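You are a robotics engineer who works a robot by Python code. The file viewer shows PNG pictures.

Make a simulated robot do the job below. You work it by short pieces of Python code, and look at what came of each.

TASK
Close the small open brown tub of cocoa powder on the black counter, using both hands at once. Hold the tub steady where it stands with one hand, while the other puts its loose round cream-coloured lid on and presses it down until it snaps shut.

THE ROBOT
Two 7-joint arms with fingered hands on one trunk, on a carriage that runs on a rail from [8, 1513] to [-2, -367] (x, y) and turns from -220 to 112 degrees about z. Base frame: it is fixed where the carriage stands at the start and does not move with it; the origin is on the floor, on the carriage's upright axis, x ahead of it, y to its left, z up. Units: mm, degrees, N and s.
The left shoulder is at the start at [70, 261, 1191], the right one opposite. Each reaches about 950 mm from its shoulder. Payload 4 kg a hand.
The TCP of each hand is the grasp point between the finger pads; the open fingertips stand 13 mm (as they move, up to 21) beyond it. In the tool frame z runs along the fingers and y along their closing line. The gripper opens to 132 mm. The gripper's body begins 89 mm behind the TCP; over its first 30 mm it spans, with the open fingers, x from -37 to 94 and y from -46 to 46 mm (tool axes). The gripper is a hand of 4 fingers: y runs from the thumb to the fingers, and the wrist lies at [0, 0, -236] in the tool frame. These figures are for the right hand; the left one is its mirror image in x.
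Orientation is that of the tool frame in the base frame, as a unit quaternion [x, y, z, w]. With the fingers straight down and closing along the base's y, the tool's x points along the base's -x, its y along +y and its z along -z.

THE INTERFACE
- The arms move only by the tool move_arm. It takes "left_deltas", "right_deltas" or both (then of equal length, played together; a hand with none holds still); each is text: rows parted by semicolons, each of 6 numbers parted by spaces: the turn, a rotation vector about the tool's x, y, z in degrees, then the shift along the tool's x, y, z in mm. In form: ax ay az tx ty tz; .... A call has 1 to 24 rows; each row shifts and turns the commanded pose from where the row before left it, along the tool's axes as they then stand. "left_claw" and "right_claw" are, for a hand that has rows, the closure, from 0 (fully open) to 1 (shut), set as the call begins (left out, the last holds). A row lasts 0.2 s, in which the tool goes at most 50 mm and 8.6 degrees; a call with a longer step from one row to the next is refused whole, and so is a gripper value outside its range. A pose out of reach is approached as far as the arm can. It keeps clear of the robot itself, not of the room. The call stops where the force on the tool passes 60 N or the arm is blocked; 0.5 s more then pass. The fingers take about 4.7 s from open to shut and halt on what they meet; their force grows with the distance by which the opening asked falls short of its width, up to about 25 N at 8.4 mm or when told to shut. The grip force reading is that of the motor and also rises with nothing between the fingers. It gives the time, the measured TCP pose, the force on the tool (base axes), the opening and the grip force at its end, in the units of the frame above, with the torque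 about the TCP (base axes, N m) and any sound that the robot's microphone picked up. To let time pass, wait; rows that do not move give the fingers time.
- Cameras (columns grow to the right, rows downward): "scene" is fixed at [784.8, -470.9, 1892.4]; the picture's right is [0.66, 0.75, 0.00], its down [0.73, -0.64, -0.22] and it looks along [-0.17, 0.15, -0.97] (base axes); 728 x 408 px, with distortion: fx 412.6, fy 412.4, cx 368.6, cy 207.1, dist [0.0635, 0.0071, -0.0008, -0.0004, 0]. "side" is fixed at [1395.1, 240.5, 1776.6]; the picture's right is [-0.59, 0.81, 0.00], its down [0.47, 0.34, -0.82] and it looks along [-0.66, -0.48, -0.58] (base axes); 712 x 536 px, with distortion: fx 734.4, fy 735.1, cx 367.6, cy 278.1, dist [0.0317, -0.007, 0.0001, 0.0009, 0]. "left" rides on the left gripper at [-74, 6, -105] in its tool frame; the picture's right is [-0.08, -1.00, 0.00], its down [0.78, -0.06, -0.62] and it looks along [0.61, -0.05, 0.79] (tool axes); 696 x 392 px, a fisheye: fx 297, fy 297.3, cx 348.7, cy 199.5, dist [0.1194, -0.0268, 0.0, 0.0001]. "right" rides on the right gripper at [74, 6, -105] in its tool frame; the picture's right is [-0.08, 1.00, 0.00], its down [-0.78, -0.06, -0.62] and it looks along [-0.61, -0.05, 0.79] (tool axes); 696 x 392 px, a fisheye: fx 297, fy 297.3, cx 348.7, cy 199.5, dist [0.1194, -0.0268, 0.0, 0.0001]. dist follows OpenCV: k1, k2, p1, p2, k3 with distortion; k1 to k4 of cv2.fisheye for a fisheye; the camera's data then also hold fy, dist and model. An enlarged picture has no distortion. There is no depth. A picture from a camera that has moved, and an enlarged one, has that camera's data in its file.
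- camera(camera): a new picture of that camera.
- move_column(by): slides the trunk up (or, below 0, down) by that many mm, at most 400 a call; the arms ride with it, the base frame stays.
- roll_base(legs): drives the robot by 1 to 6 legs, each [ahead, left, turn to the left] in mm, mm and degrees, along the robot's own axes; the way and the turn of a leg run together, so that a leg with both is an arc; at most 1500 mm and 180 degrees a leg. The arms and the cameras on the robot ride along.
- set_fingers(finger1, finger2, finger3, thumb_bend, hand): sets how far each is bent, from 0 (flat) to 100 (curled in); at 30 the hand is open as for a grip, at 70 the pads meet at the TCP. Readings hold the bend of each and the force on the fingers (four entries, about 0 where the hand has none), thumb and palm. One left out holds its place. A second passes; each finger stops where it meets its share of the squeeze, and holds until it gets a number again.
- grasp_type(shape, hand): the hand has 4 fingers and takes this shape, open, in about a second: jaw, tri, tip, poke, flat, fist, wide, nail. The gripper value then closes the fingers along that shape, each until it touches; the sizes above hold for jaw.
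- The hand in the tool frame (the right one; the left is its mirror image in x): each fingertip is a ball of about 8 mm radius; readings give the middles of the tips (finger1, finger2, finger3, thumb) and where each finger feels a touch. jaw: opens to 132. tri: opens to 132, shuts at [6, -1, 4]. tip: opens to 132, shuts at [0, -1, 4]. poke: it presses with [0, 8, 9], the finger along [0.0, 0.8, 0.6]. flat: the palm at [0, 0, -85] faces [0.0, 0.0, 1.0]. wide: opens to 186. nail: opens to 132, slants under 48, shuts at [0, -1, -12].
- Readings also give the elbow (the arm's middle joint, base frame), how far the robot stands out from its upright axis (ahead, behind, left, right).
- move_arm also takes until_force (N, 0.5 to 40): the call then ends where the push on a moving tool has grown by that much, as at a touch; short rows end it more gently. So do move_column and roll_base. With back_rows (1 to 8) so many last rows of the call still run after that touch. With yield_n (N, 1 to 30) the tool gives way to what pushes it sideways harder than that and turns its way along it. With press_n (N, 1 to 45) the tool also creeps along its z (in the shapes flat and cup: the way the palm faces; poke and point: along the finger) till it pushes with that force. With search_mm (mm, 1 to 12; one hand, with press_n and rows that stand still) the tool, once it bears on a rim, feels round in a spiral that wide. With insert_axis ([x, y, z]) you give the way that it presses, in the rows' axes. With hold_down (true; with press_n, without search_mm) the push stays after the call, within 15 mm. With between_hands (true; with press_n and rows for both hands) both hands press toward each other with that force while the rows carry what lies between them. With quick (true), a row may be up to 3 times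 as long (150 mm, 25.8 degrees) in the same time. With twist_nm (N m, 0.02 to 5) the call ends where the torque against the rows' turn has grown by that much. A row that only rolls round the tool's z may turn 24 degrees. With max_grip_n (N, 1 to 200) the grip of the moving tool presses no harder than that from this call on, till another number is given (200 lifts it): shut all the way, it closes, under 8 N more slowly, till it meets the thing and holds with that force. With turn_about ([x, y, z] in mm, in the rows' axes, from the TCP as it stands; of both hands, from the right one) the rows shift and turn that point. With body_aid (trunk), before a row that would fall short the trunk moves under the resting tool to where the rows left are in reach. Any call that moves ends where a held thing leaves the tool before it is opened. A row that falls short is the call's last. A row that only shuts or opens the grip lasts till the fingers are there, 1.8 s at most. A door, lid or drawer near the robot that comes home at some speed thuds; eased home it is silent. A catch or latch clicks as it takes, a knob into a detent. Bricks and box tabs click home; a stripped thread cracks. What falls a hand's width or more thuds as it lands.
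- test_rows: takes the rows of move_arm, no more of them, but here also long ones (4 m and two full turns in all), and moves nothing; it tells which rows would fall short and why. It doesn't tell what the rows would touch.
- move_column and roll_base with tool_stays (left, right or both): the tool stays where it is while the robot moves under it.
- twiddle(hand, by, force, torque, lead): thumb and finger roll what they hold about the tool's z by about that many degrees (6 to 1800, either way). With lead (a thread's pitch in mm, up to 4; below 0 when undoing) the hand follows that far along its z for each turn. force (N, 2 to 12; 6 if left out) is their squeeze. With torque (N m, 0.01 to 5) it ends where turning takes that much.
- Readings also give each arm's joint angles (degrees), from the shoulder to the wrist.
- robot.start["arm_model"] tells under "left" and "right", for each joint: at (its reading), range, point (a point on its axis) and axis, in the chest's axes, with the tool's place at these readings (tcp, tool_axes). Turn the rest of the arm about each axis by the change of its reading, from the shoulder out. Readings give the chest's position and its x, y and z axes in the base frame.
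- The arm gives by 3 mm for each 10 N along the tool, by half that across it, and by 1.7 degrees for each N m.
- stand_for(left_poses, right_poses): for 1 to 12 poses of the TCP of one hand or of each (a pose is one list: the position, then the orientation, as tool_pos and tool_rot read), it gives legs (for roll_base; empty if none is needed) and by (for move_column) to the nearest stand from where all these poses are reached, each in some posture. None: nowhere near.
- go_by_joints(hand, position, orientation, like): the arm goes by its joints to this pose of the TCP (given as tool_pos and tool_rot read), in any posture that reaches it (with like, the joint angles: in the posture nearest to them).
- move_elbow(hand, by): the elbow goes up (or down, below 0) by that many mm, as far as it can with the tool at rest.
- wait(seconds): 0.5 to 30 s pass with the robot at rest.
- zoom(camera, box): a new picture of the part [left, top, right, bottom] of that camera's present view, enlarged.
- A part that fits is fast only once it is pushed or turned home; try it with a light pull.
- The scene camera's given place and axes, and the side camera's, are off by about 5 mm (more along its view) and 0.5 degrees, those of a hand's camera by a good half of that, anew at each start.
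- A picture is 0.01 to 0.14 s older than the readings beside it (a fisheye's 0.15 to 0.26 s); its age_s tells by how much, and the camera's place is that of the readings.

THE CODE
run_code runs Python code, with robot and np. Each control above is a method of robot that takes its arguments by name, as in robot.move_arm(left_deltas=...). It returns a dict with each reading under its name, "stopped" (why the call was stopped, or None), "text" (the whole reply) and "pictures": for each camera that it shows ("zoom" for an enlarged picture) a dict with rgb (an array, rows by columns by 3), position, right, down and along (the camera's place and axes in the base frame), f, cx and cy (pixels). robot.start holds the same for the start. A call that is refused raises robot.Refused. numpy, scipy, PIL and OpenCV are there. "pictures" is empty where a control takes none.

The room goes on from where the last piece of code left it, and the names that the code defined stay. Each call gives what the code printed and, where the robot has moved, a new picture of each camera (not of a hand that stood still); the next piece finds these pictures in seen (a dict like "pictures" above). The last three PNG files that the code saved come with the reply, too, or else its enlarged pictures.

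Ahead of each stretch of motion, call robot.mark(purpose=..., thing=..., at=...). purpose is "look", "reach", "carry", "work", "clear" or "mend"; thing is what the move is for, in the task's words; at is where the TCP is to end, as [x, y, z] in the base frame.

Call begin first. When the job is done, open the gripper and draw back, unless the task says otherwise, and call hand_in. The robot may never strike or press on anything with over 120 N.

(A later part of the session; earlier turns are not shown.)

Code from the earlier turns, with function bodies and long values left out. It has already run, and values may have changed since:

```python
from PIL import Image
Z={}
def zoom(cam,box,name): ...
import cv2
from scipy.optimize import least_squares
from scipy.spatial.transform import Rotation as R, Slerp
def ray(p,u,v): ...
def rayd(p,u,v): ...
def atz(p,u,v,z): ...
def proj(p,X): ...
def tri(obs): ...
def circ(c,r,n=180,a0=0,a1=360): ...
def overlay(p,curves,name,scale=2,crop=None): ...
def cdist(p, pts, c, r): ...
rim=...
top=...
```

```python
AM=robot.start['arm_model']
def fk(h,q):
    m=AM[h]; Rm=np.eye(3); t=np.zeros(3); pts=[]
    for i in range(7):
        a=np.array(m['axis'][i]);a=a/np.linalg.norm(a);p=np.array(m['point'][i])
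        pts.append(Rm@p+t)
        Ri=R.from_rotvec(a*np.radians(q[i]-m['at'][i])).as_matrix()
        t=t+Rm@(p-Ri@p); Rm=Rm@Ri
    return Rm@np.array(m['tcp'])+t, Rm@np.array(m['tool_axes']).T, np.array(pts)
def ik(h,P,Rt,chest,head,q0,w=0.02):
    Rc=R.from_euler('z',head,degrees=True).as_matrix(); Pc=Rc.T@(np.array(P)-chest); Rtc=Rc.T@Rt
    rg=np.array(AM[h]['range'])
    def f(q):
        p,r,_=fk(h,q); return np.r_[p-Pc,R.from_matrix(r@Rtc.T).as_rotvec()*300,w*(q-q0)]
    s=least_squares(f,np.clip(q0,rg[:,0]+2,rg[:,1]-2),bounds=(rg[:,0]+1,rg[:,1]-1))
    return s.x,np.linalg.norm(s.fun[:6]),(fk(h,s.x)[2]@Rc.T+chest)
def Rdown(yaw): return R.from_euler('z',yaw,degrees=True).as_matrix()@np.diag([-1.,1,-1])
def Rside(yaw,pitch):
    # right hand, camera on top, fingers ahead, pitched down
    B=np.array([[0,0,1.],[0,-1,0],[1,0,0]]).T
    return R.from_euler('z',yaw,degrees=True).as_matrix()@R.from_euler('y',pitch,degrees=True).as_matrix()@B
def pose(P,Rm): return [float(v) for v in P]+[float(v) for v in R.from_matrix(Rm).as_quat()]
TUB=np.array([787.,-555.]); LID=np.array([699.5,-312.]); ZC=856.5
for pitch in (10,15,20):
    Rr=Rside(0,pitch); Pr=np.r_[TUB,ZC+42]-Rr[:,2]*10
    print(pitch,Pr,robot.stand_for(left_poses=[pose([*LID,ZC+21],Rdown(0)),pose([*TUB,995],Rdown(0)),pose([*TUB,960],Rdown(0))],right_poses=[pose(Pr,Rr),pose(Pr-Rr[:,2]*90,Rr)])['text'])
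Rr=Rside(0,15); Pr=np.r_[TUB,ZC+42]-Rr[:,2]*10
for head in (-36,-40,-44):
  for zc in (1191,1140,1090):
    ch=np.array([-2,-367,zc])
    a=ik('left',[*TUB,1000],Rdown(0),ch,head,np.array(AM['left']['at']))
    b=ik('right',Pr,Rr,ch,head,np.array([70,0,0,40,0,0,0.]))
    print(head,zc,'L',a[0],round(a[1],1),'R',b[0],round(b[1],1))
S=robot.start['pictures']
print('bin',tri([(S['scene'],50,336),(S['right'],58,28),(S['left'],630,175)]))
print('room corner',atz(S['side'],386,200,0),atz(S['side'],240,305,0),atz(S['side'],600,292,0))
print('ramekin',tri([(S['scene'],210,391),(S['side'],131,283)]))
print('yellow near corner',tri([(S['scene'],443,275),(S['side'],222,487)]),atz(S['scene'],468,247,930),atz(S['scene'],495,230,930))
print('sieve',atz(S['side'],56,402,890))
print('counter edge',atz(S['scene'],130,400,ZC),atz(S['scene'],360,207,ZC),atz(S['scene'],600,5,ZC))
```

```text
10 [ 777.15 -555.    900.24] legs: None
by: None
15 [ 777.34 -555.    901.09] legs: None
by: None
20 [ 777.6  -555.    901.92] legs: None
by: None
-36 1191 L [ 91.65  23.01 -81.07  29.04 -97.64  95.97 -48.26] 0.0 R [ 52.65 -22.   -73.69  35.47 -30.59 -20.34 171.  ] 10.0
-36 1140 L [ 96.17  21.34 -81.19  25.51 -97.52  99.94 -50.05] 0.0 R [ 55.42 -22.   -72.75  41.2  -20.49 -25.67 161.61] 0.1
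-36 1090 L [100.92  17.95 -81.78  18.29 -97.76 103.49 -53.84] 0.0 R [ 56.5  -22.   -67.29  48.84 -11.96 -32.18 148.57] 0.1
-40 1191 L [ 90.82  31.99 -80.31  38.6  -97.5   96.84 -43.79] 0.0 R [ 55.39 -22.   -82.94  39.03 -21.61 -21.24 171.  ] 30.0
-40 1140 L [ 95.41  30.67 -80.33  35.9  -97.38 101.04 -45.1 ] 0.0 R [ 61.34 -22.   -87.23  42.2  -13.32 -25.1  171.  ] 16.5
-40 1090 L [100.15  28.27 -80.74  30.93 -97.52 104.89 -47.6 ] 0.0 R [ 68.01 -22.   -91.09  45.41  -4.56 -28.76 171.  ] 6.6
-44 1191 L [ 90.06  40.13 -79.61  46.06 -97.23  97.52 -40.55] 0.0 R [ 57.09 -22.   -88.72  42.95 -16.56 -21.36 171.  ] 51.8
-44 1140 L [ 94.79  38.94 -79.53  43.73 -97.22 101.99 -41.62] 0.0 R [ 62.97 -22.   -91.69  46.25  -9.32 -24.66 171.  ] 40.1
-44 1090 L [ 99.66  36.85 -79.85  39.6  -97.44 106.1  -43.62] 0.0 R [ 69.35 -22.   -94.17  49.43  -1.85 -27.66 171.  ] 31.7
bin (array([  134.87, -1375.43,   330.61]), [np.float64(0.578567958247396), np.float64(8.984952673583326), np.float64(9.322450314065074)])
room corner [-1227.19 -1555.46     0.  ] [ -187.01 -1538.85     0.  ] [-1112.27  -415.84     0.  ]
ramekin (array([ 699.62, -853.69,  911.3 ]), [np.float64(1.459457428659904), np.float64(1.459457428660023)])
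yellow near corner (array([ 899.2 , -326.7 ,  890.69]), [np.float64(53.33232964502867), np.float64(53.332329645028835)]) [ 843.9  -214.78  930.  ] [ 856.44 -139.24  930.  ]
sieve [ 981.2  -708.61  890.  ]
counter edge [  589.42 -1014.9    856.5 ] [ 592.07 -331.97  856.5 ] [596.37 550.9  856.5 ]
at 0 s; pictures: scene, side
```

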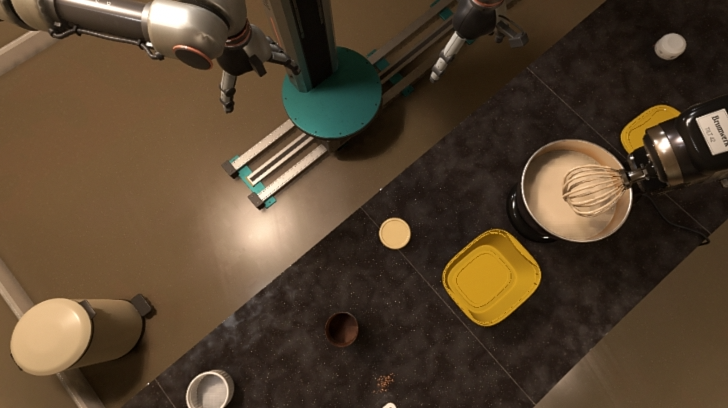

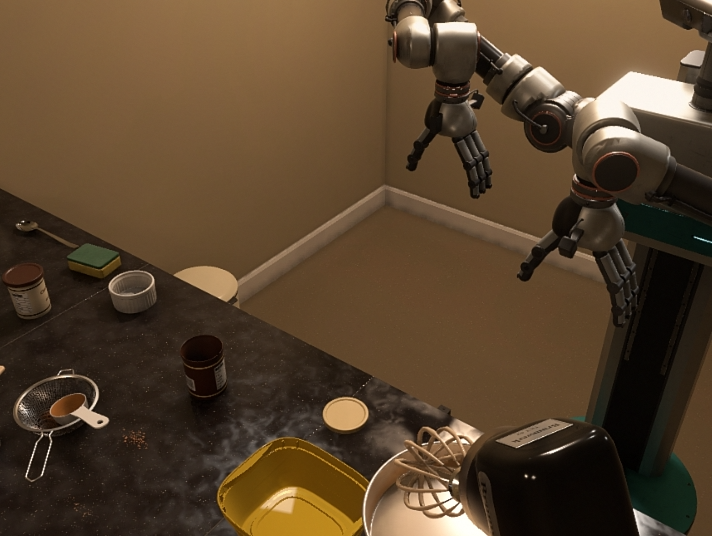

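```python
import itertools
res=[]
for head,zc in itertools.product((-33,-35,-37),(1191,1150,1110)):
    ch=np.array([-2,-367,zc])
    a=ik('left',[*TUB,992],Rdown(0),ch,head,np.array(AM['left']['at']))
    print(head,zc,'L',a[0],round(a[1],1))
    for yaw,pitch in itertools.product((5,15,25),(15,25)):
        Rr=Rside(yaw,pitch); Pr=np.r_[TUB,ZC+42]-Rr[:,2]*11
        b=ik('right',Pr,Rr,ch,head,np.array([75,10,-80,40,-90,20,-86.]))
        if b[1]<1: print('    ',yaw,pitch,'R',b[0],round(b[1],1),'elbow',b[2][3])
for yaw,pitch in ((15,15),(15,20),(25,15),(20,25),(30,20)):
    Rr=Rside(yaw,pitch); Pr=np.r_[TUB,ZC+42]-Rr[:,2]*11
    print(yaw,pitch,Pr,robot.stand_for(left_poses=[pose([*LID,ZC+21],Rdown(0)),pose([*TUB,990],Rdown(0)),pose([*TUB,960],Rdown(0))],right_poses=[pose(Pr,Rr),pose(Pr-Rr[:,2]*90,Rr)])['text'])
```

```text
-33 1191 L [ 91.74  15.15 -81.68  19.29 -97.73  94.48 -53.04] 0.0
     5 15 R [  48.96  -19.25  -35.32   41.26 -163.     16.29  -92.03] 0.1 elbow [ 223.46 -657.91  983.22]
     5 25 R [  71.05  -15.01  -79.49   36.7  -145.     23.07  -54.66] 0.0 elbow [ 263.88 -700.49 1082.05]
     15 15 R [  76.39  -14.37 -109.9    30.18 -109.53   -5.18  -63.64] 0.1 elbow [ 266.48 -708.45 1097.39]
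     15 25 R [  68.79  -13.84  -83.59   28.75  -92.51   13.15 -109.01] 0.0 elbow [ 257.54 -704.61 1066.05]
     25 25 R [  63.15  -17.93  -63.51   19.15  -72.85   23.72 -155.31] 0.1 elbow [ 255.51 -677.05 1047.21]
-33 1150 L [ 95.35  13.55 -81.81  15.84 -97.66  97.57 -54.84] 0.0
     5 25 R [  75.24  -13.19  -80.98   41.68 -142.19   27.23  -52.6 ] 0.0 elbow [ 266.67 -715.56 1064.08]
     15 15 R [  70.82   -9.71  -87.51   36.76 -101.15    3.37  -94.98] 0.0 elbow [ 252.55 -731.99 1032.32]
     15 25 R [ 75.08 -11.53 -87.98  34.76 -99.3   15.89 -93.51] 0.0 elbow [ 262.71 -724.93 1058.61]
     25 15 R [  57.83  -15.37  -54.32   28.99  -71.69   20.27 -164.67] 0.1 elbow [ 240.   -688.55  977.76]
     25 25 R [  67.21  -14.06  -68.86   26.8   -78.42   24.45 -140.49] 0.0 elbow [ 256.8  -704.73 1023.13]
-33 1110 L [ 99.23   9.71 -82.38   7.61 -97.89 100.22 -59.2 ] 0.1
     5 15 R [  75.78   -9.77  -81.27   52.25 -163.     27.19  -31.78] 0.7 elbow [ 260.71 -737.23 1025.66]
     5 25 R [  79.77  -12.08  -82.71   44.65 -138.01   30.07  -51.56] 0.0 elbow [ 269.38 -725.4  1050.28]
     15 15 R [  71.34   -8.06  -76.55   43.   -121.06   12.13  -82.9 ] 0.0 elbow [ 251.01 -744.4  1000.19]
     15 25 R [  79.59  -10.15  -88.46   38.72 -102.38   19.16  -86.37] 0.0 elbow [ 265.1  -736.75 1045.51]
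     25 15 R [  62.28  -11.93  -60.54   34.52  -76.36   19.72 -150.05] 0.0 elbow [ 243.37 -714.07  956.64]
     25 25 R [  71.63  -11.8   -72.25   31.4   -81.24   25.81 -130.58] 0.0 elbow [ 259.79 -722.71 1005.99]
-35 1191 L [ 91.2   20.68 -81.27  26.42 -97.7   95.07 -49.52] 0.0
     5 15 R [  54.37  -19.77  -46.02   36.39 -163.     13.91  -80.04] 0.0 elbow [ 228.72 -667.58 1008.84]
     5 25 R [  72.93  -19.38  -85.18   29.97 -136.25   18.87  -58.  ] 0.0 elbow [ 261.07 -683.1  1093.32]
     15 15 R [  78.74  -20.4  -119.26   25.   -116.34   -7.12  -46.4 ] 0.1 elbow [ 265.17 -683.04 1109.61]
     15 25 R [  66.31  -18.73  -77.4    22.75  -86.71   14.1  -123.21] 0.0 elbow [ 250.31 -681.04 1059.37]
     25 25 R [  66.98  -22.    -91.99   13.62  -32.39   21.2  -167.95] 0.3 elbow [ 253.48 -658.87 1059.46]
-35 1150 L [ 94.78  19.51 -81.33  23.93 -97.57  98.27 -50.79] 0.0
     5 15 R [  50.55  -21.68  -33.67   43.6  -163.     21.07  -93.55] 0.3 elbow [ 222.23 -655.1   954.19]
     5 25 R [  76.68  -17.1   -84.77   36.21 -136.1    23.84  -55.28] 0.0 elbow [ 262.55 -700.88 1072.78]
     15 15 R [  62.53  -14.87  -71.53   32.    -86.09    6.8  -130.2 ] 0.1 elbow [ 236.76 -701.21  996.19]
     15 25 R [  72.95  -15.61  -84.36   29.68  -93.57   16.27 -104.73] 0.0 elbow [ 255.45 -706.98 1050.12]
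     25 15 R [  57.62  -21.15  -44.48   22.61  -76.76   23.47 -171.  ] 0.2 elbow [ 239.07 -665.52  986.99]
     25 25 R [  67.25  -19.27  -66.15   20.07  -74.88   25.66 -148.35] 0.0 elbow [ 254.11 -682.03 1029.29]
-35 1110 L [ 98.46  17.29 -81.64  19.18 -97.63 101.2  -53.27] 0.0
     5 15 R [  65.12  -14.23  -61.03   48.45 -162.48   25.96  -58.03] 0.0 elbow [ 241.89 -712.36  974.63]
     5 25 R [  80.94  -15.8   -85.73   39.75 -132.8    27.05  -54.2 ] 0.0 elbow [ 264.39 -711.78 1057.16]
     15 15 R [  74.15  -11.61  -86.2    37.53 -102.48    6.96  -92.63] 0.0 elbow [ 249.19 -732.78 1014.01]
     15 25 R [ 78.08 -13.97 -86.49  34.07 -97.05  19.06 -95.2 ] 0.0 elbow [ 258.58 -721.43 1038.71]
     25 15 R [  62.32  -16.37  -58.27   29.53  -73.52   21.08 -156.57] 0.0 elbow [ 240.56 -696.22  961.99]
     25 25 R [  71.29  -16.5   -69.81   25.76  -78.64   26.9  -137.12] 0.0 elbow [ 255.91 -702.79 1008.27]
-37 1191 L [ 90.74  25.51 -80.89  32.   -97.65  95.55 -46.84] 0.0
     5 15 R [  59.79  -22.    -56.74   30.29 -161.51   10.83  -69.4 ] 0.1 elbow [ 233.88 -666.56 1036.93]
     15 25 R [  71.58  -22.   -114.02   23.16  -23.29    5.28 -149.97] 0.6 elbow [ 247.09 -673.71 1073.08]
-37 1150 L [ 94.34  24.52 -80.9   29.92 -97.51  98.84 -47.87] 0.0
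     5 15 R [  61.25  -19.54  -56.81   38.87 -162.08   18.26  -66.86] 0.0 elbow [ 232.85 -684.02 1000.3 ]
     5 25 R [  77.98  -21.44  -89.89   29.78 -126.52   19.9   -60.21] 0.0 elbow [ 258.18 -683.05 1080.17]
     15 15 R [  59.43  -20.45  -62.53   26.87  -80.32    9.02 -147.53] 0.1 elbow [ 229.96 -673.17  989.77]
     15 25 R [  70.87  -20.28  -79.63   23.84  -88.6    16.97 -116.49] 0.0 elbow [ 248.93 -685.19 1044.22]
     25 25 R [  73.21  -22.   -105.65   18.45  -21.35   19.97 -162.3 ] 0.4 elbow [ 251.08 -674.92 1045.35]
-37 1110 L [ 98.    22.75 -81.13  26.17 -97.51 101.88 -49.79] 0.0
     5 15 R [  66.36  -17.41  -62.37   43.85 -159.98   23.31  -59.63] 0.0 elbow [ 238.42 -702.39  984.07]
     5 25 R [  81.95  -19.78  -89.31   34.26 -125.59   23.78  -58.35] 0.0 elbow [ 259.23 -696.08 1062.69]
     15 15 R [  69.24  -15.92  -78.35   32.75  -89.48    8.19 -116.53] 0.0 elbow [ 239.04 -710.75  991.88]
     15 25 R [  76.32  -18.13  -83.31   28.94  -92.58   19.44 -104.61] 0.0 elbow [ 252.22 -703.35 1032.03]
     25 15 R [  62.85  -21.1   -56.1    23.64  -69.77   22.45 -163.82] 0.1 elbow [ 238.75 -677.11  971.14]
     25 25 R [  71.38  -21.85  -67.14   18.66  -75.09   28.06 -144.94] 0.0 elbow [ 252.99 -678.97 1014.51]
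15 15 [ 776.74 -557.75  901.35] legs: None
by: None
15 20 [ 777.02 -557.68  902.26] legs: None
by: None
25 15 [ 777.37 -559.49  901.35] legs: None
by: None
20 25 [ 777.63 -558.41  903.15] legs: None
by: None
30 20 [ 778.05 -560.17  902.26] legs: None
by: None
at 0 s; pictures: scene, side
```

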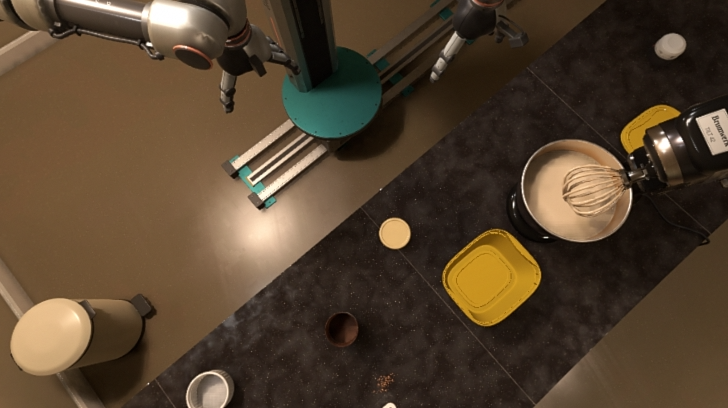

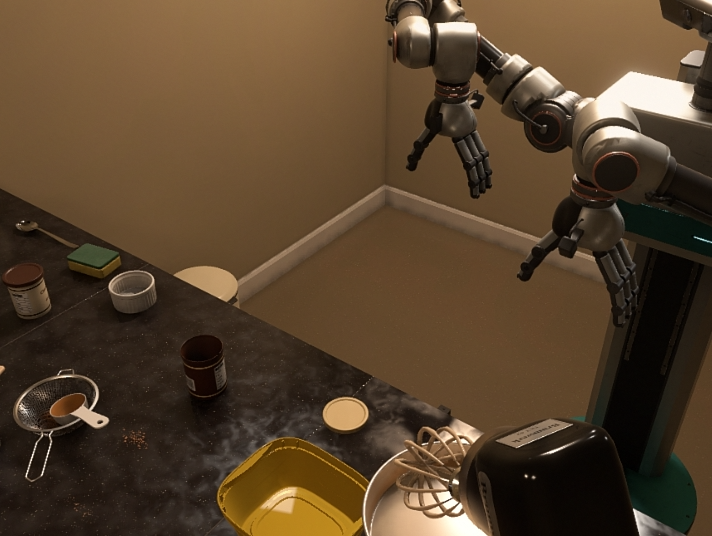

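```python
def rows_from(P0,R0,poses):
    out=[];P=np.array(P0,float);Rm=R0
    for P1,R1 in poses:
        out.append(np.r_[R.from_matrix(Rm.T@R1).as_rotvec(degrees=True),Rm.T@(np.array(P1)-P)]);P=np.array(P1,float);Rm=R1
    return np.array(out)
def txt(rows): return '; '.join(' '.join('%.3f'%v for v in r) for r in rows)
def cur(r,h): return np.array(r[h+'_tool_pos'],float),R.from_quat(r[h+'_tool_rot']).as_matrix()
def virt(P,Rm,head,ch):
    Rc=R.from_euler('z',head,degrees=True).as_matrix()
    return Rc.T@(np.array(P)-ch)+np.array([0,0,1191.1]),Rc.T@Rm
st=robot.start
for head,zc in ((-35,1191),(-35,1150),(-36,1130)):
    ch=np.array([-2,-367,zc])
    L=[([*LID,ZC+100],Rdown(0)),([*LID,ZC+21],Rdown(0)),([*LID,ZC+100],Rdown(0)),([*TUB,992],Rdown(0)),([*TUB,960],Rdown(0)),([*TUB,1020],Rdown(0))]
    rl=rows_from(*cur(st,'left'),[virt(p,r,head,ch) for p,r in L])
    print(head,zc,'LEFT',robot.test_rows(left_deltas=txt(rl))['text'])
    for yaw,pitch in ((12,20),(15,25)):
        Rr=Rside(yaw,pitch); Pr=np.r_[TUB,ZC+42]-Rr[:,2]*11
        rr=rows_from(*cur(st,'right'),[virt(p,r,head,ch) for p,r in [(Pr-Rr[:,2]*120,Rr),(Pr,Rr),(Pr+Rr[:,2]*8,Rr)]])
        print('  RIGHT',yaw,pitch,rr[0],robot.test_rows(right_deltas=txt(rr))['text'])
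print(robot.stand_for(left_poses=[pose([*TUB,990],Rdown(0))])['text'])
Rr=Rside(12,20); Pr=np.r_[TUB,ZC+42]-Rr[:,2]*11
print(robot.stand_for(right_poses=[pose(Pr,Rr)])['text'])
```

```text
-35 1191 LEFT every row is in reach
left fingertips at the last pose, as now bent (base frame): [[730.0, 373.0, 1016.0], [711.0, 359.0, 1016.0], [693.0, 346.0, 1016.0], [798.0, 237.0, 1017.0]]
  RIGHT 12 20 [ -78.96   34.33  112.76 -345.49  565.52  205.9 ] right hand would fall short: row 1, 2, 3 (row 1: joint 1, 2, 7 at its end (1 is at the shoulder); short by 240.0 mm and 49.0 degrees; another posture of the arm reaches the last pose; with body_aid the robot looks for a place from which the rows are in reach)
right fingertips at the last pose, as now bent (base frame): [[815.0, 254.0, 920.0], [810.0, 248.0, 899.0], [805.0, 243.0, 877.0], [700.0, 349.0, 899.0]]
  RIGHT 15 25 [ -72.05   33.6   113.09 -353.13  564.6   195.34] right hand would fall short: row 1, 2, 3 (row 1: joint 2, 7 at its end (1 is at the shoulder); short by 278.0 mm and 55.0 degrees; another posture of the arm reaches the last pose; with body_aid the robot looks for a place from which the rows are in reach)
right fingertips at the last pose, as now bent (base frame): [[819.0, 259.0, 920.0], [813.0, 251.0, 899.0], [806.0, 244.0, 878.0], [698.0, 346.0, 899.0]]
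-35 1150 LEFT every row is in reach
left fingertips at the last pose, as now bent (base frame): [[730.0, 373.0, 1057.0], [712.0, 359.0, 1057.0], [693.0, 346.0, 1057.0], [798.0, 237.0, 1058.0]]
  RIGHT 12 20 [ -78.96   34.33  112.76 -345.49  565.52  164.9 ] right hand would fall short: row 1, 2, 3 (row 1: joint 2, 7 at its end (1 is at the shoulder); short by 232.0 mm and 48.0 degrees; another posture of the arm reaches the last pose; with body_aid the robot looks for a place from which the rows are in reach)
right fingertips at the last pose, as now bent (base frame): [[815.0, 254.0, 961.0], [810.0, 248.0, 940.0], [805.0, 243.0, 918.0], [700.0, 349.0, 940.0]]
  RIGHT 15 25 [ -72.05   33.6   113.09 -353.13  564.6   154.34] right hand would fall short: row 1, 2, 3 (row 1: joint 2, 7 at its end (1 is at the shoulder); short by 280.0 mm and 56.0 degrees; another posture of the arm reaches the last pose; with body_aid the robot looks for a place from which the rows are in reach)
right fingertips at the last pose, as now bent (base frame): [[819.0, 259.0, 961.0], [813.0, 251.0, 940.0], [806.0, 244.0, 919.0], [698.0, 346.0, 940.0]]
-36 1130 LEFT every row is in reach
left fingertips at the last pose, as now bent (base frame): [[724.0, 385.0, 1077.0], [705.0, 372.0, 1077.0], [686.0, 358.0, 1077.0], [793.0, 251.0, 1078.0]]
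  RIGHT 12 20 [ -78.4    34.91  111.97 -341.75  577.19  144.9 ] right hand would fall short: row 1, 2, 3 (row 1: joint 2, 7 at its end (1 is at the shoulder); short by 252.0 mm and 52.0 degrees; another posture of the arm reaches the last pose; with body_aid the robot looks for a place from which the rows are in reach)
right fingertips at the last pose, as now bent (base frame): [[811.0, 268.0, 981.0], [806.0, 262.0, 960.0], [800.0, 257.0, 938.0], [694.0, 361.0, 960.0]]
  RIGHT 15 25 [ -71.52   34.12  112.27 -349.4   576.4   134.34] right hand would fall short: row 1, 2, 3 (row 1: joint 2, 7 at its end (1 is at the shoulder); short by 292.0 mm and 58.0 degrees; another posture of the arm reaches the last pose; with body_aid the robot looks for a place from which the rows are in reach)
right fingertips at the last pose, as now bent (base frame): [[814.0, 273.0, 981.0], [808.0, 265.0, 960.0], [802.0, 258.0, 939.0], [692.0, 358.0, 960.0]]
legs: [[-1.9, -364.7, 0.0], [0.0, 0.0, -60.0]]
by: 0.0
legs: [[-0.4, -69.2, 0.0]]
by: -100.0
at 0 s; pictures: scene, side
```

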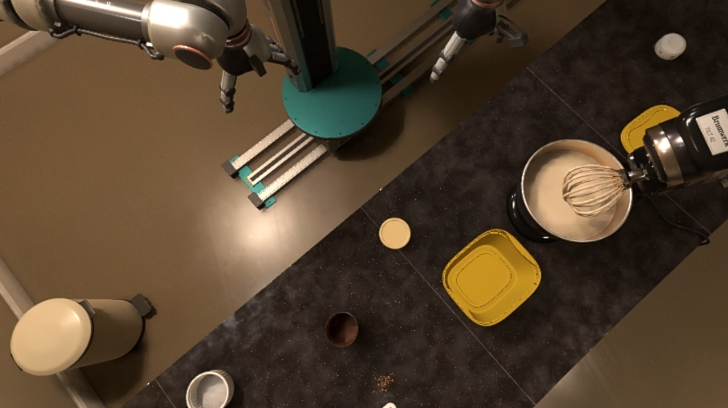

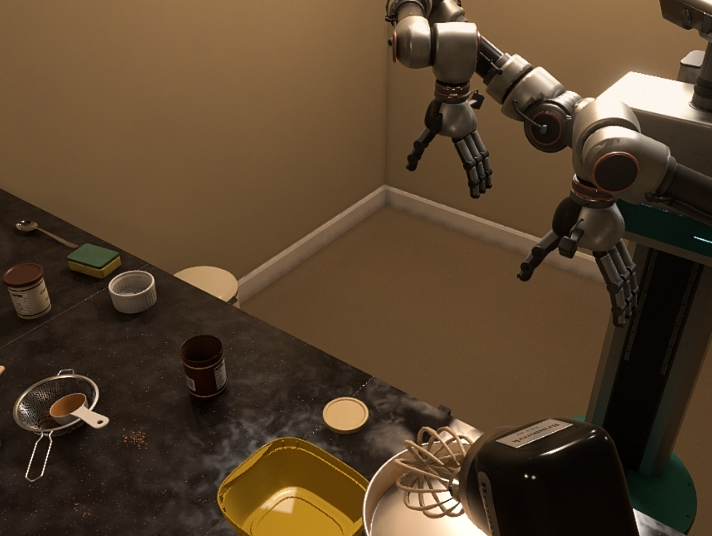

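```python
zoom('side',[370,0,570,210],'si_rh');zoom('side',[490,100,690,335],'si_lh')
def Rz(a): return R.from_euler('z',a,degrees=True).as_matrix()
def ease(s): return s*s*(3-2*s)
YAW,PIT=14,17
def right_path(P0,R0,n=31,back=95):
    Rr=Rside(YAW,PIT); Pg=np.r_[TUB,ZC+40]-Rr[:,2]*11
    W0=P0-236*R0[:,2]; W1=Pg-Rr[:,2]*(236+back)
    az=np.degrees(np.arctan2(R0[1,0],R0[0,0])); ph0=(YAW-az)%360
    C=W1-Rr[:,2]*170+np.array([0,0,25])
    w=np.ones(n); w[0]=.5; w[-1]=.4; w[-2]=.75; S_=np.cumsum(w)/w.sum(); out=[]
    for s in S_:
        W=(1-s)**2*W0+2*s*(1-s)*C+s*s*W1
        Rm=Rside(YAW,90+(PIT-90)*(1-(1-s)**1.3))@Rz(ph0*(1-s)); out.append((W+236*Rm[:,2],Rm))
    return out,Pg,Rr
def left_path(P0,R0,n=24,m=20):
    P1=np.r_[LID,ZC+21+70]; C=np.r_[LID+(P0[:2]-LID)*.12,P0[2]-30]
    sl=Slerp([0,1],R.from_matrix([R0,Rdown(YAW)])); out=[]
    for i in range(1,n+1):
        s=i/n; s=1-(1-s)**1.5
        out.append(((1-s)**2*P0+2*s*(1-s)*C+s*s*P1,sl(s).as_matrix()))
    return out
head,zc=-35,1141; ch=np.array([-2,-365,zc])
def real(P,Rm): return Rz(head)@(P-np.array([0,0,1191.1]))+ch,Rz(head)@Rm
rp,Pg,Rr=right_path(*real(*cur(st,'right'))); lp=left_path(*real(*cur(st,'left')))
qr=np.array(AM['right']['at']);ql=np.array(AM['left']['at'])
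def chain(pts,P): 
    k=[pts[1],pts[3],pts[5],P]; return np.concatenate([np.linspace(k[i],k[i+1],12) for i in range(3)])
for i,(P,Rm) in enumerate(rp+[(Pg,Rr)]):
    qr,e,pr=ik('right',P,Rm,ch,head,qr); PL,RL=lp[min(i,23)]; ql,e2,pl=ik('left',PL,RL,ch,head,ql)
    d=np.linalg.norm(chain(pr,P)[:,None]-chain(pl,PL)[None],axis=2).min()
    if i%3==2 or i>29: print(i,P,qr.round(),round(e,1),'el',pr[3].round(),'| L',PL.round(),ql.round(),'el',pl[3].round(),'gap',round(d))
rr=rows_from(*cur(st,'right'),[virt(p,r,head,ch) for p,r in rp]); print(np.linalg.norm(rr[:,:3],axis=1).max(),np.linalg.norm(rr[:,3:],axis=1).max())
sel=rp[1::2]+[rp[-1],(Pg,Rr)]+[(Pg,Rr)]*4
sl_=lp[1::2]+[lp[-1]]*4+[(np.r_[LID,ZC+21],Rdown(YAW)),(np.r_[LID,990],Rdown(YAW)),(np.r_[TUB,990],Rdown(YAW)),(np.r_[TUB,965],Rdown(YAW)),(np.r_[TUB,957],Rdown(YAW))]
print(len(sel),len(sl_))
print(robot.test_rows(right_deltas=txt(rows_from(*cur(st,'right'),[virt(p,r,head,ch) for p,r in sel])),left_deltas=txt(rows_from(*cur(st,'left'),[virt(p,r,head,ch) for p,r in sl_])))['text'])
```

```text
si_rh (539, 712, 3) {'position': array([1395.1,  240.5, 1776.6]), 'right': array([-0.59,  0.81,  0.  ]), 'down': array([ 0.47,  0.34, -0.82]), 'along': array([-0.66, -0.48, -0.58]), 'f': 1894.9, 'cx': 92.7, 'cy': 713.7, 'age_s': 0.087}
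si_lh (539, 712, 3) {'position': array([1395.1,  240.5, 1776.6]), 'right': array([-0.59,  0.81,  0.  ]), 'down': array([ 0.47,  0.34, -0.82]), 'along': array([-0.66, -0.48, -0.58]), 'f': 1690.0, 'cx': -133.4, 'cy': 408.1, 'age_s': 0.087}
2 [ 132.62 -808.06 1058.26] [-11. 122.  24. 128. -58.  71. 116.] 0.0 el [-214. -911. 1341.] | L [ 513. -579. 1098.] [ 99.  26. -71.  82. -85. 113. -23.] el [ 563. -278. 1203.] gap 445
5 [ 216.99 -768.25 1018.19] [-28. 131.  34. 128. -64.  51. 103.] 0.0 el [-132. -923. 1355.] | L [ 573. -493. 1079.] [ 96.  40. -71.  88. -86. 113. -24.] el [ 577. -187. 1183.] gap 455
8 [ 296.49 -731.86  987.18] [-40. 141.  41. 125. -74.  36.  93.] 0.0 el [ -47. -922. 1355.] | L [ 619. -427. 1055.] [ 94.  50. -71.  89. -88. 112. -25.] el [ 572. -123. 1168.] gap 449
11 [ 370.43 -699.04  964.23] [-55. 146.  54. 119. -92.  35.  88.] 0.0 el [  23. -930. 1312.] | L [ 652. -380. 1030.] [ 91.  57. -71.  89. -90. 109. -26.] el [ 562.  -80. 1156.] gap 430
14 [ 438.38 -669.91  948.27] [ -65.  146.   62.  115. -106.   32.   71.] 28.5 el [  45. -943. 1265.] | L [ 674. -348. 1004.] [ 89.  61. -72.  88. -91. 107. -26.] el [ 553.  -54. 1146.] gap 403
17 [ 500.13 -644.53  938.15] [ -65.  146.   61.  114. -115.   23.   55.] 79.5 el [  45. -943. 1264.] | L [ 688. -328.  980.] [ 86.  64. -73.  87. -92. 104. -24.] el [ 546.  -38. 1138.] gap 371
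20 [ 555.67 -622.89  932.67] [ -65.  146.   61.  113. -127.   19.   43.] 127.8 el [  45. -943. 1264.] | L [ 696. -317.  959.] [ 84.  65. -73.  87. -93. 101. -22.] el [ 542.  -29. 1132.] gap 338
23 [ 605.16 -604.95  930.52] [ -65.  146.   62.  114. -142.   17.   34.] 171.7 el [  45. -943. 1265.] | L [ 700. -312.  948.] [ 83.  66. -74.  87. -93. 100. -21.] el [ 540.  -26. 1129.] gap 308
26 [ 648.91 -590.64  930.09] [ -65.  146.   63.  115. -156.   17.   24.] 210.9 el [  45. -943. 1265.] | L [ 700. -312.  948.] [ 83.  66. -74.  87. -93. 100. -21.] el [ 540.  -26. 1129.] gap 284
29 [ 684.05 -580.69  928.48] [ -65.  146.   63.  115. -163.   16.    8.] 243.1 el [  45. -943. 1265.] | L [ 700. -312.  948.] [ 83.  66. -74.  87. -93. 100. -21.] el [ 540.  -26. 1129.] gap 270
30 [ 688.64 -579.52  927.49] [ -65.  146.   63.  114. -163.   16.    5.] 247.6 el [  45. -943. 1265.] | L [ 700. -312.  948.] [ 83.  66. -74.  87. -93. 100. -21.] el [ 540.  -26. 1129.] gap 268
31 [ 776.79 -557.54  899.72] [ -65.  146.   63.  112. -163.   13.    5.] 337.2 el [  45. -943. 1265.] | L [ 700. -312.  948.] [ 83.  66. -74.  87. -93. 100. -21.] el [ 540.  -26. 1129.] gap 262
8.346957766306282 36.76022124973905
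21 21
right hand would fall short: row 8, 9, 10, 11, 12, 13, 14, 15, 16, 17, 18, 19, 20, 21 (row 8: joint 1, 2 at its end (1 is at the shoulder); short by 50.0 mm and 16.0 degrees; another posture of the arm reaches the last pose; with body_aid the robot looks for a place from which the rows are in reach)
left fingertips at the last pose, as now bent (base frame): [[714.0, 363.0, 1003.0], [699.0, 346.0, 1003.0], [684.0, 328.0, 1003.0], [812.0, 247.0, 1004.0]]
right fingertips at the last pose, as now bent (base frame): [[812.0, 248.0, 971.0], [808.0, 243.0, 949.0], [804.0, 238.0, 927.0], [695.0, 340.0, 950.0]]
at 0 s; pictures: scene, side, si_rh.png, si_lh.png
```

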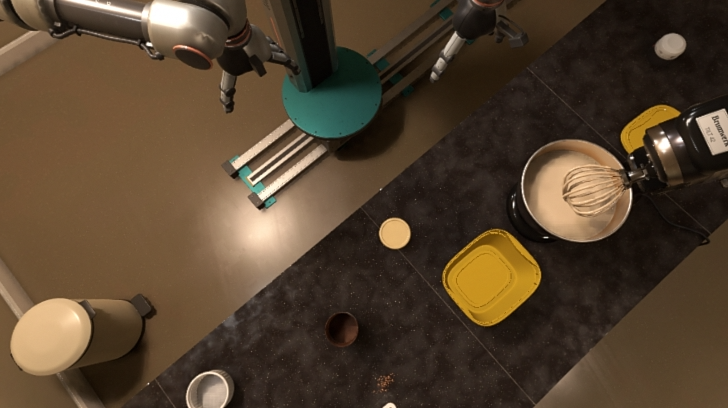

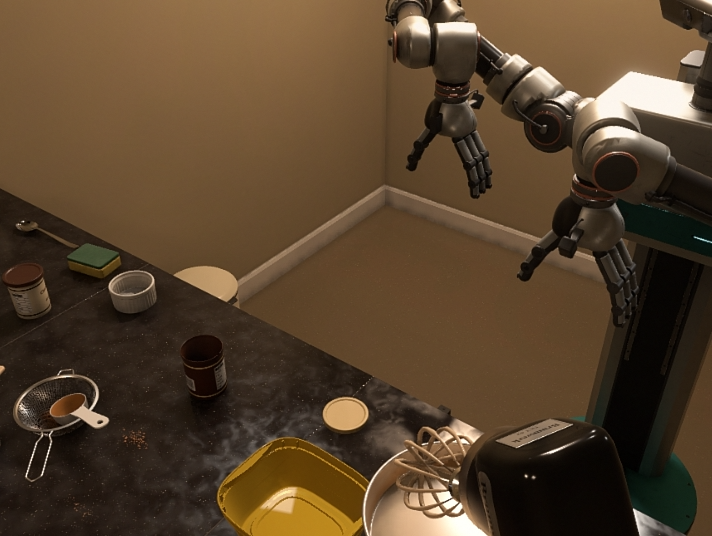

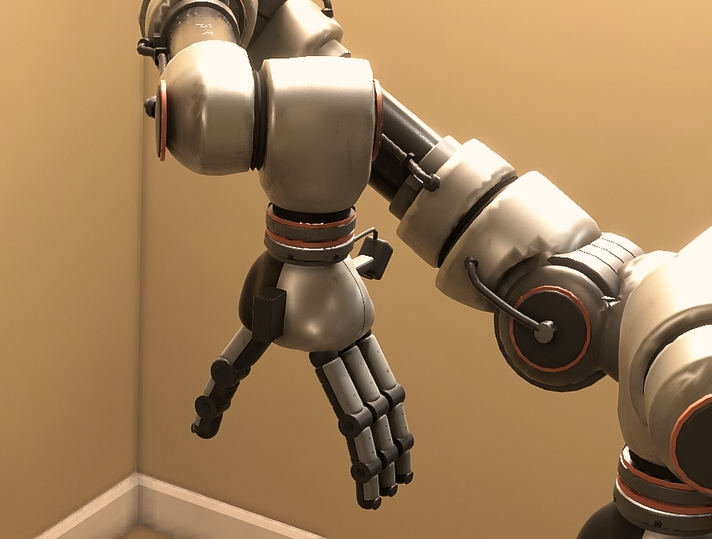

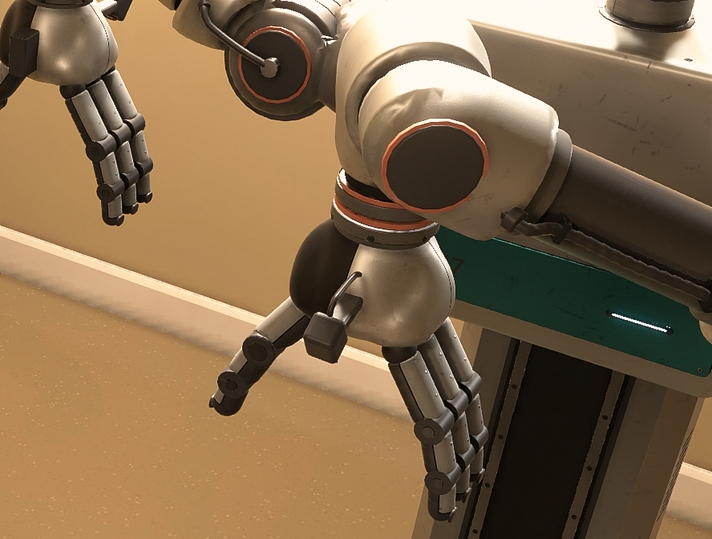

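```python
def show(r,hands=('left','right')):
    print('t',r['clock'],'stopped',r['stopped'],'base',r.get('robot x, y, heading'),'chest',r.get('chest position'))
    for h in hands:
        P,Rm=cur(r,h)
        print(h,P,'z-axis',np.round(Rm[:,2],4).tolist(),'F',r[h+'_wrist_force'],'T',r[h+'_wrist_torque'],'w',r[h+'_width'],'g',r[h+'_gripper_force'],'ff',r[h+'_finger forces'],'\n   q',r[h+'_joint angles'],'el',r[h+'_elbow'],'tips',r[h+'_fingertips'])
    extra={k:v for k,v in r.items() if k not in st}
    if extra: print(extra)
robot.mark(purpose='reach',thing='tub of cocoa powder',at=[float(v) for v in Pg])
r=robot.roll_base(legs=[[-1.9,-364.7,0]]); show(r)
if not r['stopped']:
    r=robot.roll_base(legs=[[0,0,-35-r['robot x, y, heading'][2]]],tool_stays='left'); show(r)
```

```text
t 3.0 stopped None base [-4.4, -364.1, -0.3] chest [-2.1, -363.0, 1192.3]
left [ 543.6 -383.6 1162.8] z-axis [0.0, 0.002, -1.0] F [0.2, -0.9, 0.2] T [0.02, -0.04, 0.0] w 131.5 g 0.1 ff [0.0, 0.0, 0.1, 0.1, 0.0, 0.0] 
   q [101.8, 6.3, -72.9, 66.5, -86.2, 111.4, -27.3] el [431.8, -94.9, 1280.6] tips [[-22.7, 73.7, 4.5], [-0.2, 74.0, 4.4], [23.6, 73.8, 5.0], [0.1, -76.4, 3.9]]
right [ 321.9 -723.9 1150.3] z-axis [0.0, 0.0, -1.0] F [0.8, 1.2, -0.3] T [0.0, -0.03, 0.02] w 131.6 g 0.1 ff [0.0, 0.0, 0.0, 0.1, 0.1, 0.1] 
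   q [4.8, 117.2, 15.0, 124.8, -56.6, 89.7, 127.2] el [82.2, -957.5, 1372.1] tips [[22.7, 73.8, 5.1], [0.5, 73.8, 4.6], [-23.0, 73.5, 4.6], [0.9, -75.6, 4.3]]
t 8.4 stopped None base [-3.3, -368.0, -35.4] chest [-2.1, -366.7, 1191.2]
left [ 543.  -386.3 1164. ] z-axis [0.004, -0.002, -1.0] F [-0.5, -0.2, 0.1] T [-0.04, -0.03, 0.02] w 131.5 g 0.0 ff [0.0, 0.0, 0.0, 0.0, 0.1, 0.0] 
   q [101.8, 54.9, -71.5, 102.3, -76.4, 115.6, -3.8] el [563.9, -88.9, 1250.2] tips [[-22.7, 73.7, 4.5], [-0.2, 74.0, 4.4], [23.6, 73.8, 5.0], [0.1, -76.4, 3.9]]
right [  56.4 -845.2 1149.8] z-axis [-0.0006, -0.0019, -1.0] F [0.4, 0.7, 0.2] T [-0.01, -0.01, 0.0] w 131.6 g 0.0 ff [0.1, 0.0, 0.0, 0.0, 0.1, 0.0] 
   q [4.8, 117.2, 15.0, 124.8, -56.6, 89.7, 127.1] el [-273.8, -894.6, 1369.6] tips [[22.7, 73.8, 5.1], [0.5, 73.8, 4.6], [-23.0, 73.5, 4.6], [0.9, -75.6, 4.3]]
at 8 s; pictures: scene, right, left, side
```

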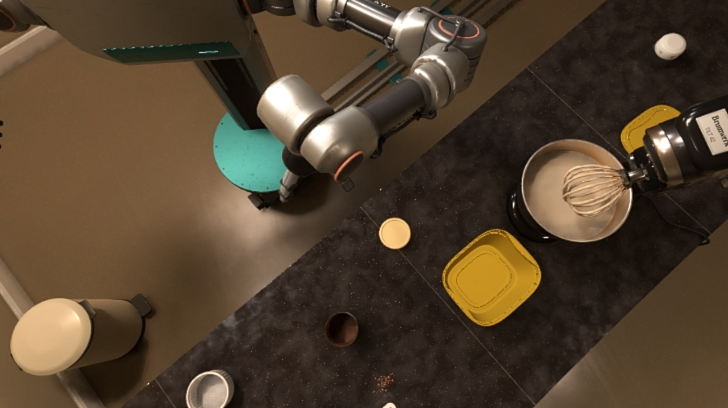

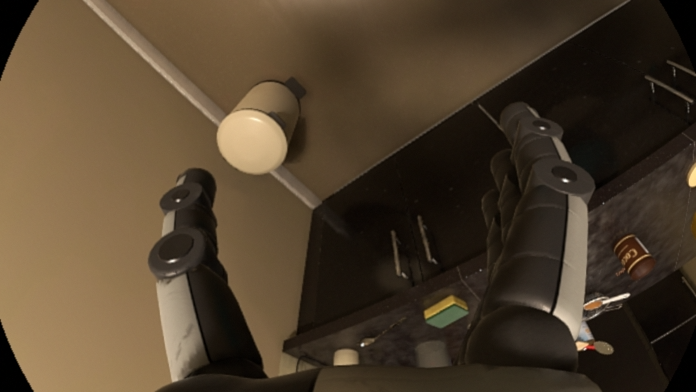

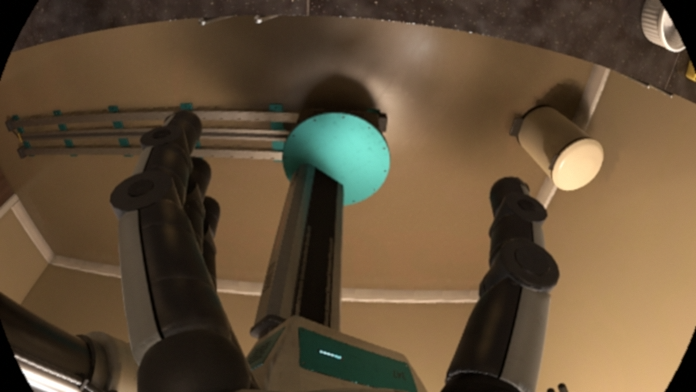

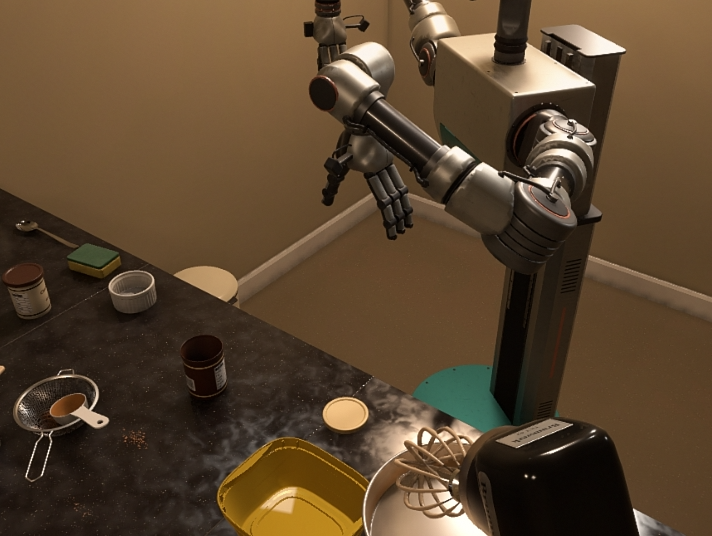

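```python
print(r['chest axes'])
head=-35.4; zc=1141; ch=np.array([-2.1,-366.7,zc])
P,Rm,_=fk('right',r['right_joint angles']); print(Rz(head)@P+[-2.1,-366.7,1191.2],r['right_tool_pos'])
P,Rm,_=fk('left',r['left_joint angles']); print(Rz(head)@P+[-2.1,-366.7,1191.2],r['left_tool_pos'])
Rr=Rside(YAW,PIT); Pg=np.r_[TUB,ZC+40]-Rr[:,2]*11
Ppre=Pg-Rr[:,2]*150+np.array([0,0,10]); 
q,e,pts=ik('right',Pg,Rr,ch,head,np.array([66,-14,-72,33,-100,11,-110.])); print('grasp',q,e,pts[3],pts[5])
for s in np.linspace(0,1,7)[1:]:
    q,e,pts=ik('right',Pg+(Ppre-Pg)*s,Rr,ch,head,q); print(round(s,2),q,round(e,2),pts[3],pts[5])
qpre=q; q0=np.array(r['right_joint angles'])
for s in np.linspace(0,1,11):
    P,Rm,pts=fk('right',q0+(qpre-q0)*s); print(round(s,1),Rz(head)@P+ch,'wrist',Rz(head)@pts[5]+ch,'elbow',Rz(head)@pts[3]+ch)
```

```text
[[0.8163, -0.5776, -0.0001], [0.5776, 0.8163, 0.0], [0.0001, -0.0001, 1.0]]
[  55.52 -847.18 1149.82] [56.4, -845.2, 1149.8]
[ 543.   -390.38 1163.11] [543.0, -386.3, 1164.0]
grasp [  66.51  -14.76  -73.47   32.83 -103.58   10.01 -108.04] 0.005931901383409021 [ 241.97 -708.41 1008.55] [ 557.53 -612.18  968.82]
0.17 [  62.59   -9.51  -63.21   47.27 -130.65   19.04  -90.01] 0.03 [ 223.13 -737.79  986.46] [ 534.34 -617.97  977.79]
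0.33 [  59.64   -5.51  -59.63   58.02 -139.01   25.11  -84.16] 0.01 [ 205.48 -757.71  968.49] [ 511.13 -623.74  986.77]
0.5 [  57.41   -2.03  -57.67   66.85 -143.02   29.92  -80.82] 0.0 [ 189.06 -774.24  955.06] [ 487.93 -629.52  995.74]
0.67 [  55.65    1.14  -56.3    74.53 -145.25   34.01  -78.46] 0.0 [ 173.44 -788.96  944.81] [ 464.73 -635.3  1004.72]
0.83 [  54.19    4.13  -55.19   81.43 -146.51   37.64  -76.6 ] 0.0 [ 158.38 -802.51  936.96] [ 441.54 -641.09 1013.69]
1.0 [  52.97    6.97  -54.17   87.74 -147.17   40.91  -75.02] 0.0 [ 143.71 -815.23  931.04] [ 418.34 -646.87 1022.67]
0.0 [  55.52 -847.18 1099.62] wrist [  55.51 -846.99 1335.92] elbow [-273.62 -895.99 1320.44]
0.1 [  83.74 -897.83 1072.59] wrist [  35.58 -900.35 1303.91] elbow [-292.64 -917.96 1252.71]
0.2 [ 117.71 -940.33 1038.17] wrist [  30.06 -943.04 1257.6 ] elbow [-293.43 -935.1  1181.86]
0.3 [ 161.63 -969.62  998.23] wrist [  42.95 -971.69 1202.56] elbow [-275.76 -946.79 1112.39]
0.4 [ 218.11 -981.28  957.23] wrist [  75.4  -983.24 1145.55] elbow [-240.76 -952.29 1048.64]
0.5 [ 287.11 -971.97  921.08] wrist [ 125.42 -975.3  1093.37] elbow [-190.81 -950.76  994.43]
0.6 [ 365.49 -939.73  895.69] wrist [ 188.12 -946.51 1051.67] elbow [-129.3  -941.37  952.72]
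0.7 [ 447.49 -884.07  885.56] wrist [ 256.45 -896.89 1024.05] elbow [ -60.44 -923.41  925.43]
0.8 [ 525.56 -805.92  892.79] wrist [ 322.42 -828.05 1011.45] elbow [  11.14 -896.41  913.25]
0.9 [ 591.52 -707.5   916.64] wrist [ 378.39 -743.19 1012.24] elbow [  80.68 -860.24  915.68]
1.0 [ 637.61 -592.25  953.57] wrist [ 418.34 -646.87 1022.67] elbow [ 143.71 -815.23  931.04]
at 8 s; pictures: none, as the robot has not moved
```

```python
box=np.array([[x,y,z] for x in (-40,40) for y in (-85,85) for z in (-90,15)]+[[94,6,-89],[94,6,-119]])
def clear(P,Rm):
    X=P+box@Rm.T; return np.hypot(np.maximum(590-X[:,0],0),np.maximum(X[:,2]-ZC,0)).min()
for back,up in ((180,30),(200,30),(200,50),(220,40)):
    Pp=Pg-Rr[:,2]*back+np.array([0,0,up])
    q=np.array([66.5,-14.8,-73.5,32.8,-103.6,10,-108.])
    for s in np.linspace(0,1,9)[1:]: q,e,pts=ik('right',Pg+(Pp-Pg)*s,Rr,ch,head,q)
    cl=[]
    for s in np.linspace(0,1,41):
        P,Rm,_=fk('right',q0+(q-q0)*s); cl.append(clear(Rz(head)@P+ch,Rz(head)@Rm))
    print(back,up,Pp,q,pts[3],min(cl))
```

```text
180 30 [ 609.77 -599.19  982.34] [  53.87   10.31  -53.04   95.4  -146.55   46.16  -72.11] [ 132.6  -834.4   937.41] 30.004859785542234
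200 30 [ 591.21 -603.82  988.19] [  52.9    12.32  -52.     99.65 -146.42   48.33  -71.44] [ 121.1  -842.58  933.64] 44.84526125558882
200 50 [ 591.21 -603.82 1008.19] [  55.17   12.18  -51.73  100.14 -145.3    50.22  -70.47] [ 128.22 -846.58  945.91] 60.47453215941545
220 40 [ 572.66 -608.44 1004.04] [  53.18   14.22  -50.8   103.96 -145.54   51.35  -70.28] [ 113.48 -852.6   936.8 ] 68.29384577116909
at 8 s; pictures: none, as the robot has not moved
```

```python
Ppre=Pg-Rr[:,2]*210+np.array([0,0,45])
r=robot.move_column(by=-50); show(r)
r=robot.go_by_joints(hand='right',position=[float(v) for v in Ppre],orientation=[float(v) for v in R.from_matrix(Rr).as_quat()],like=[54,13,-51,102,-145,51,-70]); show(r)
```

```text
t 9.6 stopped None base [-3.2, -368.0, -35.4] chest [-2.0, -364.9, 1139.8]
left [ 543.2 -387.6 1114.1] z-axis [0.004, -0.002, -1.0] F [0.7, -0.2, 0.2] T [-0.02, -0.02, 0.0] w 131.5 g 0.0 ff [0.1, 0.0, 0.1, 0.0, 0.1, 0.0] 
   q [102.1, 54.8, -71.8, 102.1, -76.2, 115.6, -3.9] el [563.5, -94.1, 1199.2] tips [[-22.7, 73.7, 4.5], [-0.2, 74.0, 4.4], [23.6, 73.8, 5.0], [0.1, -76.4, 3.9]]
right [  56.  -845.1 1099.4] z-axis [-0.0006, -0.0019, -1.0] F [0.0, 0.2, 0.7] T [-0.01, -0.01, 0.03] w 131.6 g 0.2 ff [0.0, 0.0, 0.0, 0.1, 0.1, 0.1] 
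   q [4.8, 117.3, 15.0, 124.6, -56.4, 89.7, 127.1] el [-268.9, -895.4, 1317.9] tips [[22.7, 73.8, 5.1], [0.5, 73.8, 4.6], [-23.0, 73.5, 4.6], [0.9, -75.6, 4.3]]
t 13.3 stopped None base [-3.2, -368.0, -35.4] chest [-1.7, -364.8, 1141.1]
left [ 543.5 -387.6 1113.6] z-axis [0.004, -0.002, -1.0] F [-0.1, 0.1, 0.3] T [0.0, 0.02, -0.01] w 131.5 g 0.0 ff [0.1, 0.0, 0.0, 0.0, 0.0, 0.0] 
   q [102.0, 54.9, -71.8, 102.3, -76.3, 115.5, -3.9] el [561.3, -90.9, 1201.8] tips [[-22.7, 73.7, 4.5], [-0.2, 74.0, 4.4], [23.6, 73.8, 5.0], [0.1, -76.4, 3.9]]
right [ 580.6 -605.9 1006.5] z-axis [0.9293, 0.2272, -0.2912] F [0.3, -0.1, 0.1] T [-0.02, 0.02, 0.02] w 131.7 g 0.0 ff [0.0, 0.0, 0.0, 0.0, 0.0, 0.0] 
   q [70.7, 19.6, -70.1, 102.6, -147.1, 43.6, -48.6] el [127.4, -896.4, 1031.9] tips [[22.7, 73.8, 5.1], [0.5, 73.8, 4.6], [-23.0, 73.5, 4.6], [0.9, -75.6, 4.3]]
at 13 s; pictures: scene, right, left, side
```

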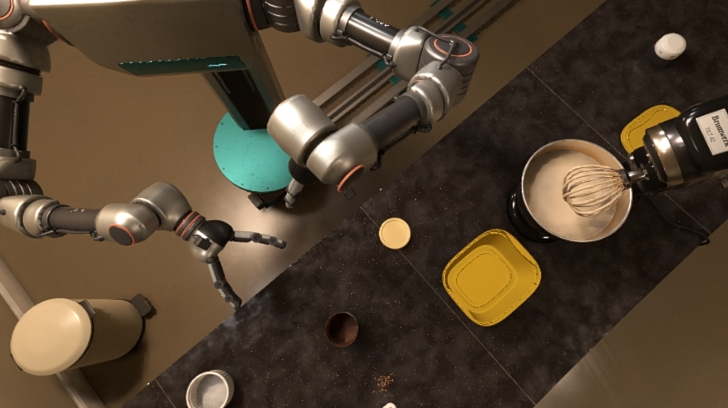

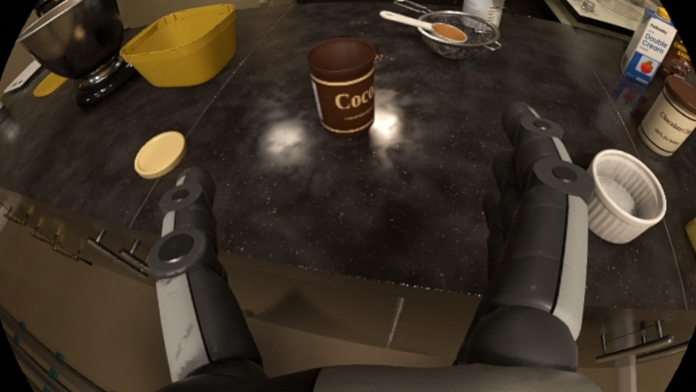

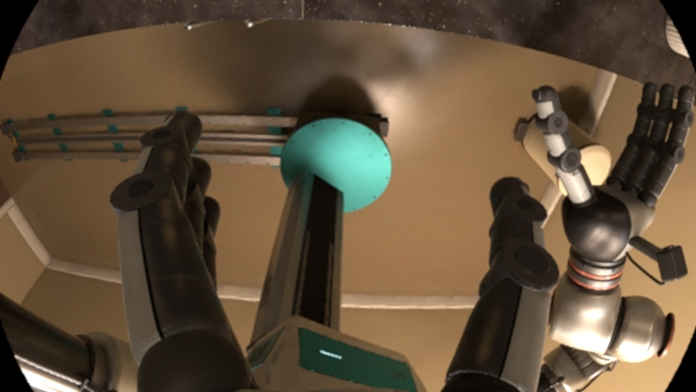

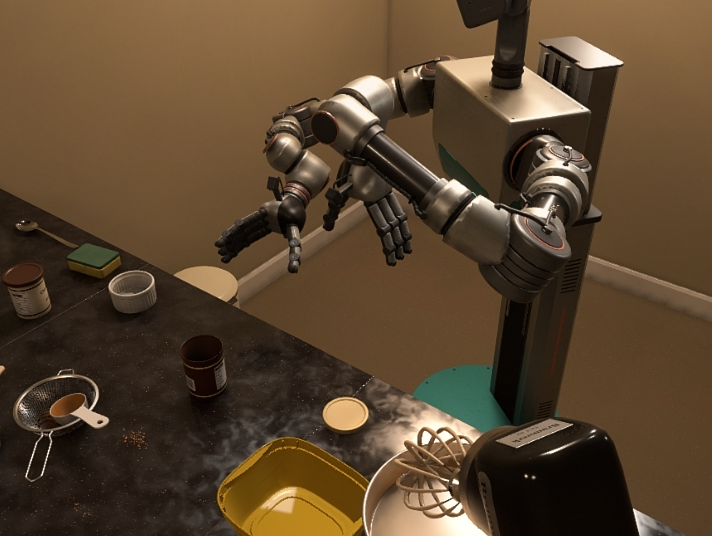

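```python
last=r
def zoom(cam,box,name,save=True):
    p=robot.zoom(camera=cam,box=[int(v) for v in box])['pictures']['zoom']; Z[name]=p; p['cam']=cam
    if save: Image.fromarray(p['rgb']).save(name+'.png')
    return p
for n in Z: Z[n]['cam']={'sc':'scene','si':'side','r':'right'}[n.split('_')[0]]
p=zoom('right',[285,28,401,144],'r_tub2',False); overlay(p,[circ([*TUB,948.4],36.1),circ([*TUB,ZC],36.1)],'o1',scale=1)
p=zoom('right',[120,115,200,195],'r_lid2',False); overlay(p,[circ([*LID,864.3],39.2),circ([*LID,ZC],39.2)],'o2',scale=1)
p=zoom('side',[205,195,315,285],'si_rh2',False)
P,Rm=cur(last,'right'); tips=P+np.array(last['right_fingertips'])@Rm.T
def ball(p,c,r=8,n=40):
    d=c-p['position'];d/=np.linalg.norm(d);a=np.cross(d,[0.3,0.2,1]);a/=np.linalg.norm(a);b=np.cross(d,a);t=np.linspace(0,6.283,n)
    return c+r*(np.outer(np.cos(t),a)+np.outer(np.sin(t),b))
overlay(p,[ball(p,t) for t in tips],'o3',scale=2)
```

```text
at 13 s; pictures: o1.png, o2.png, o3.png
```

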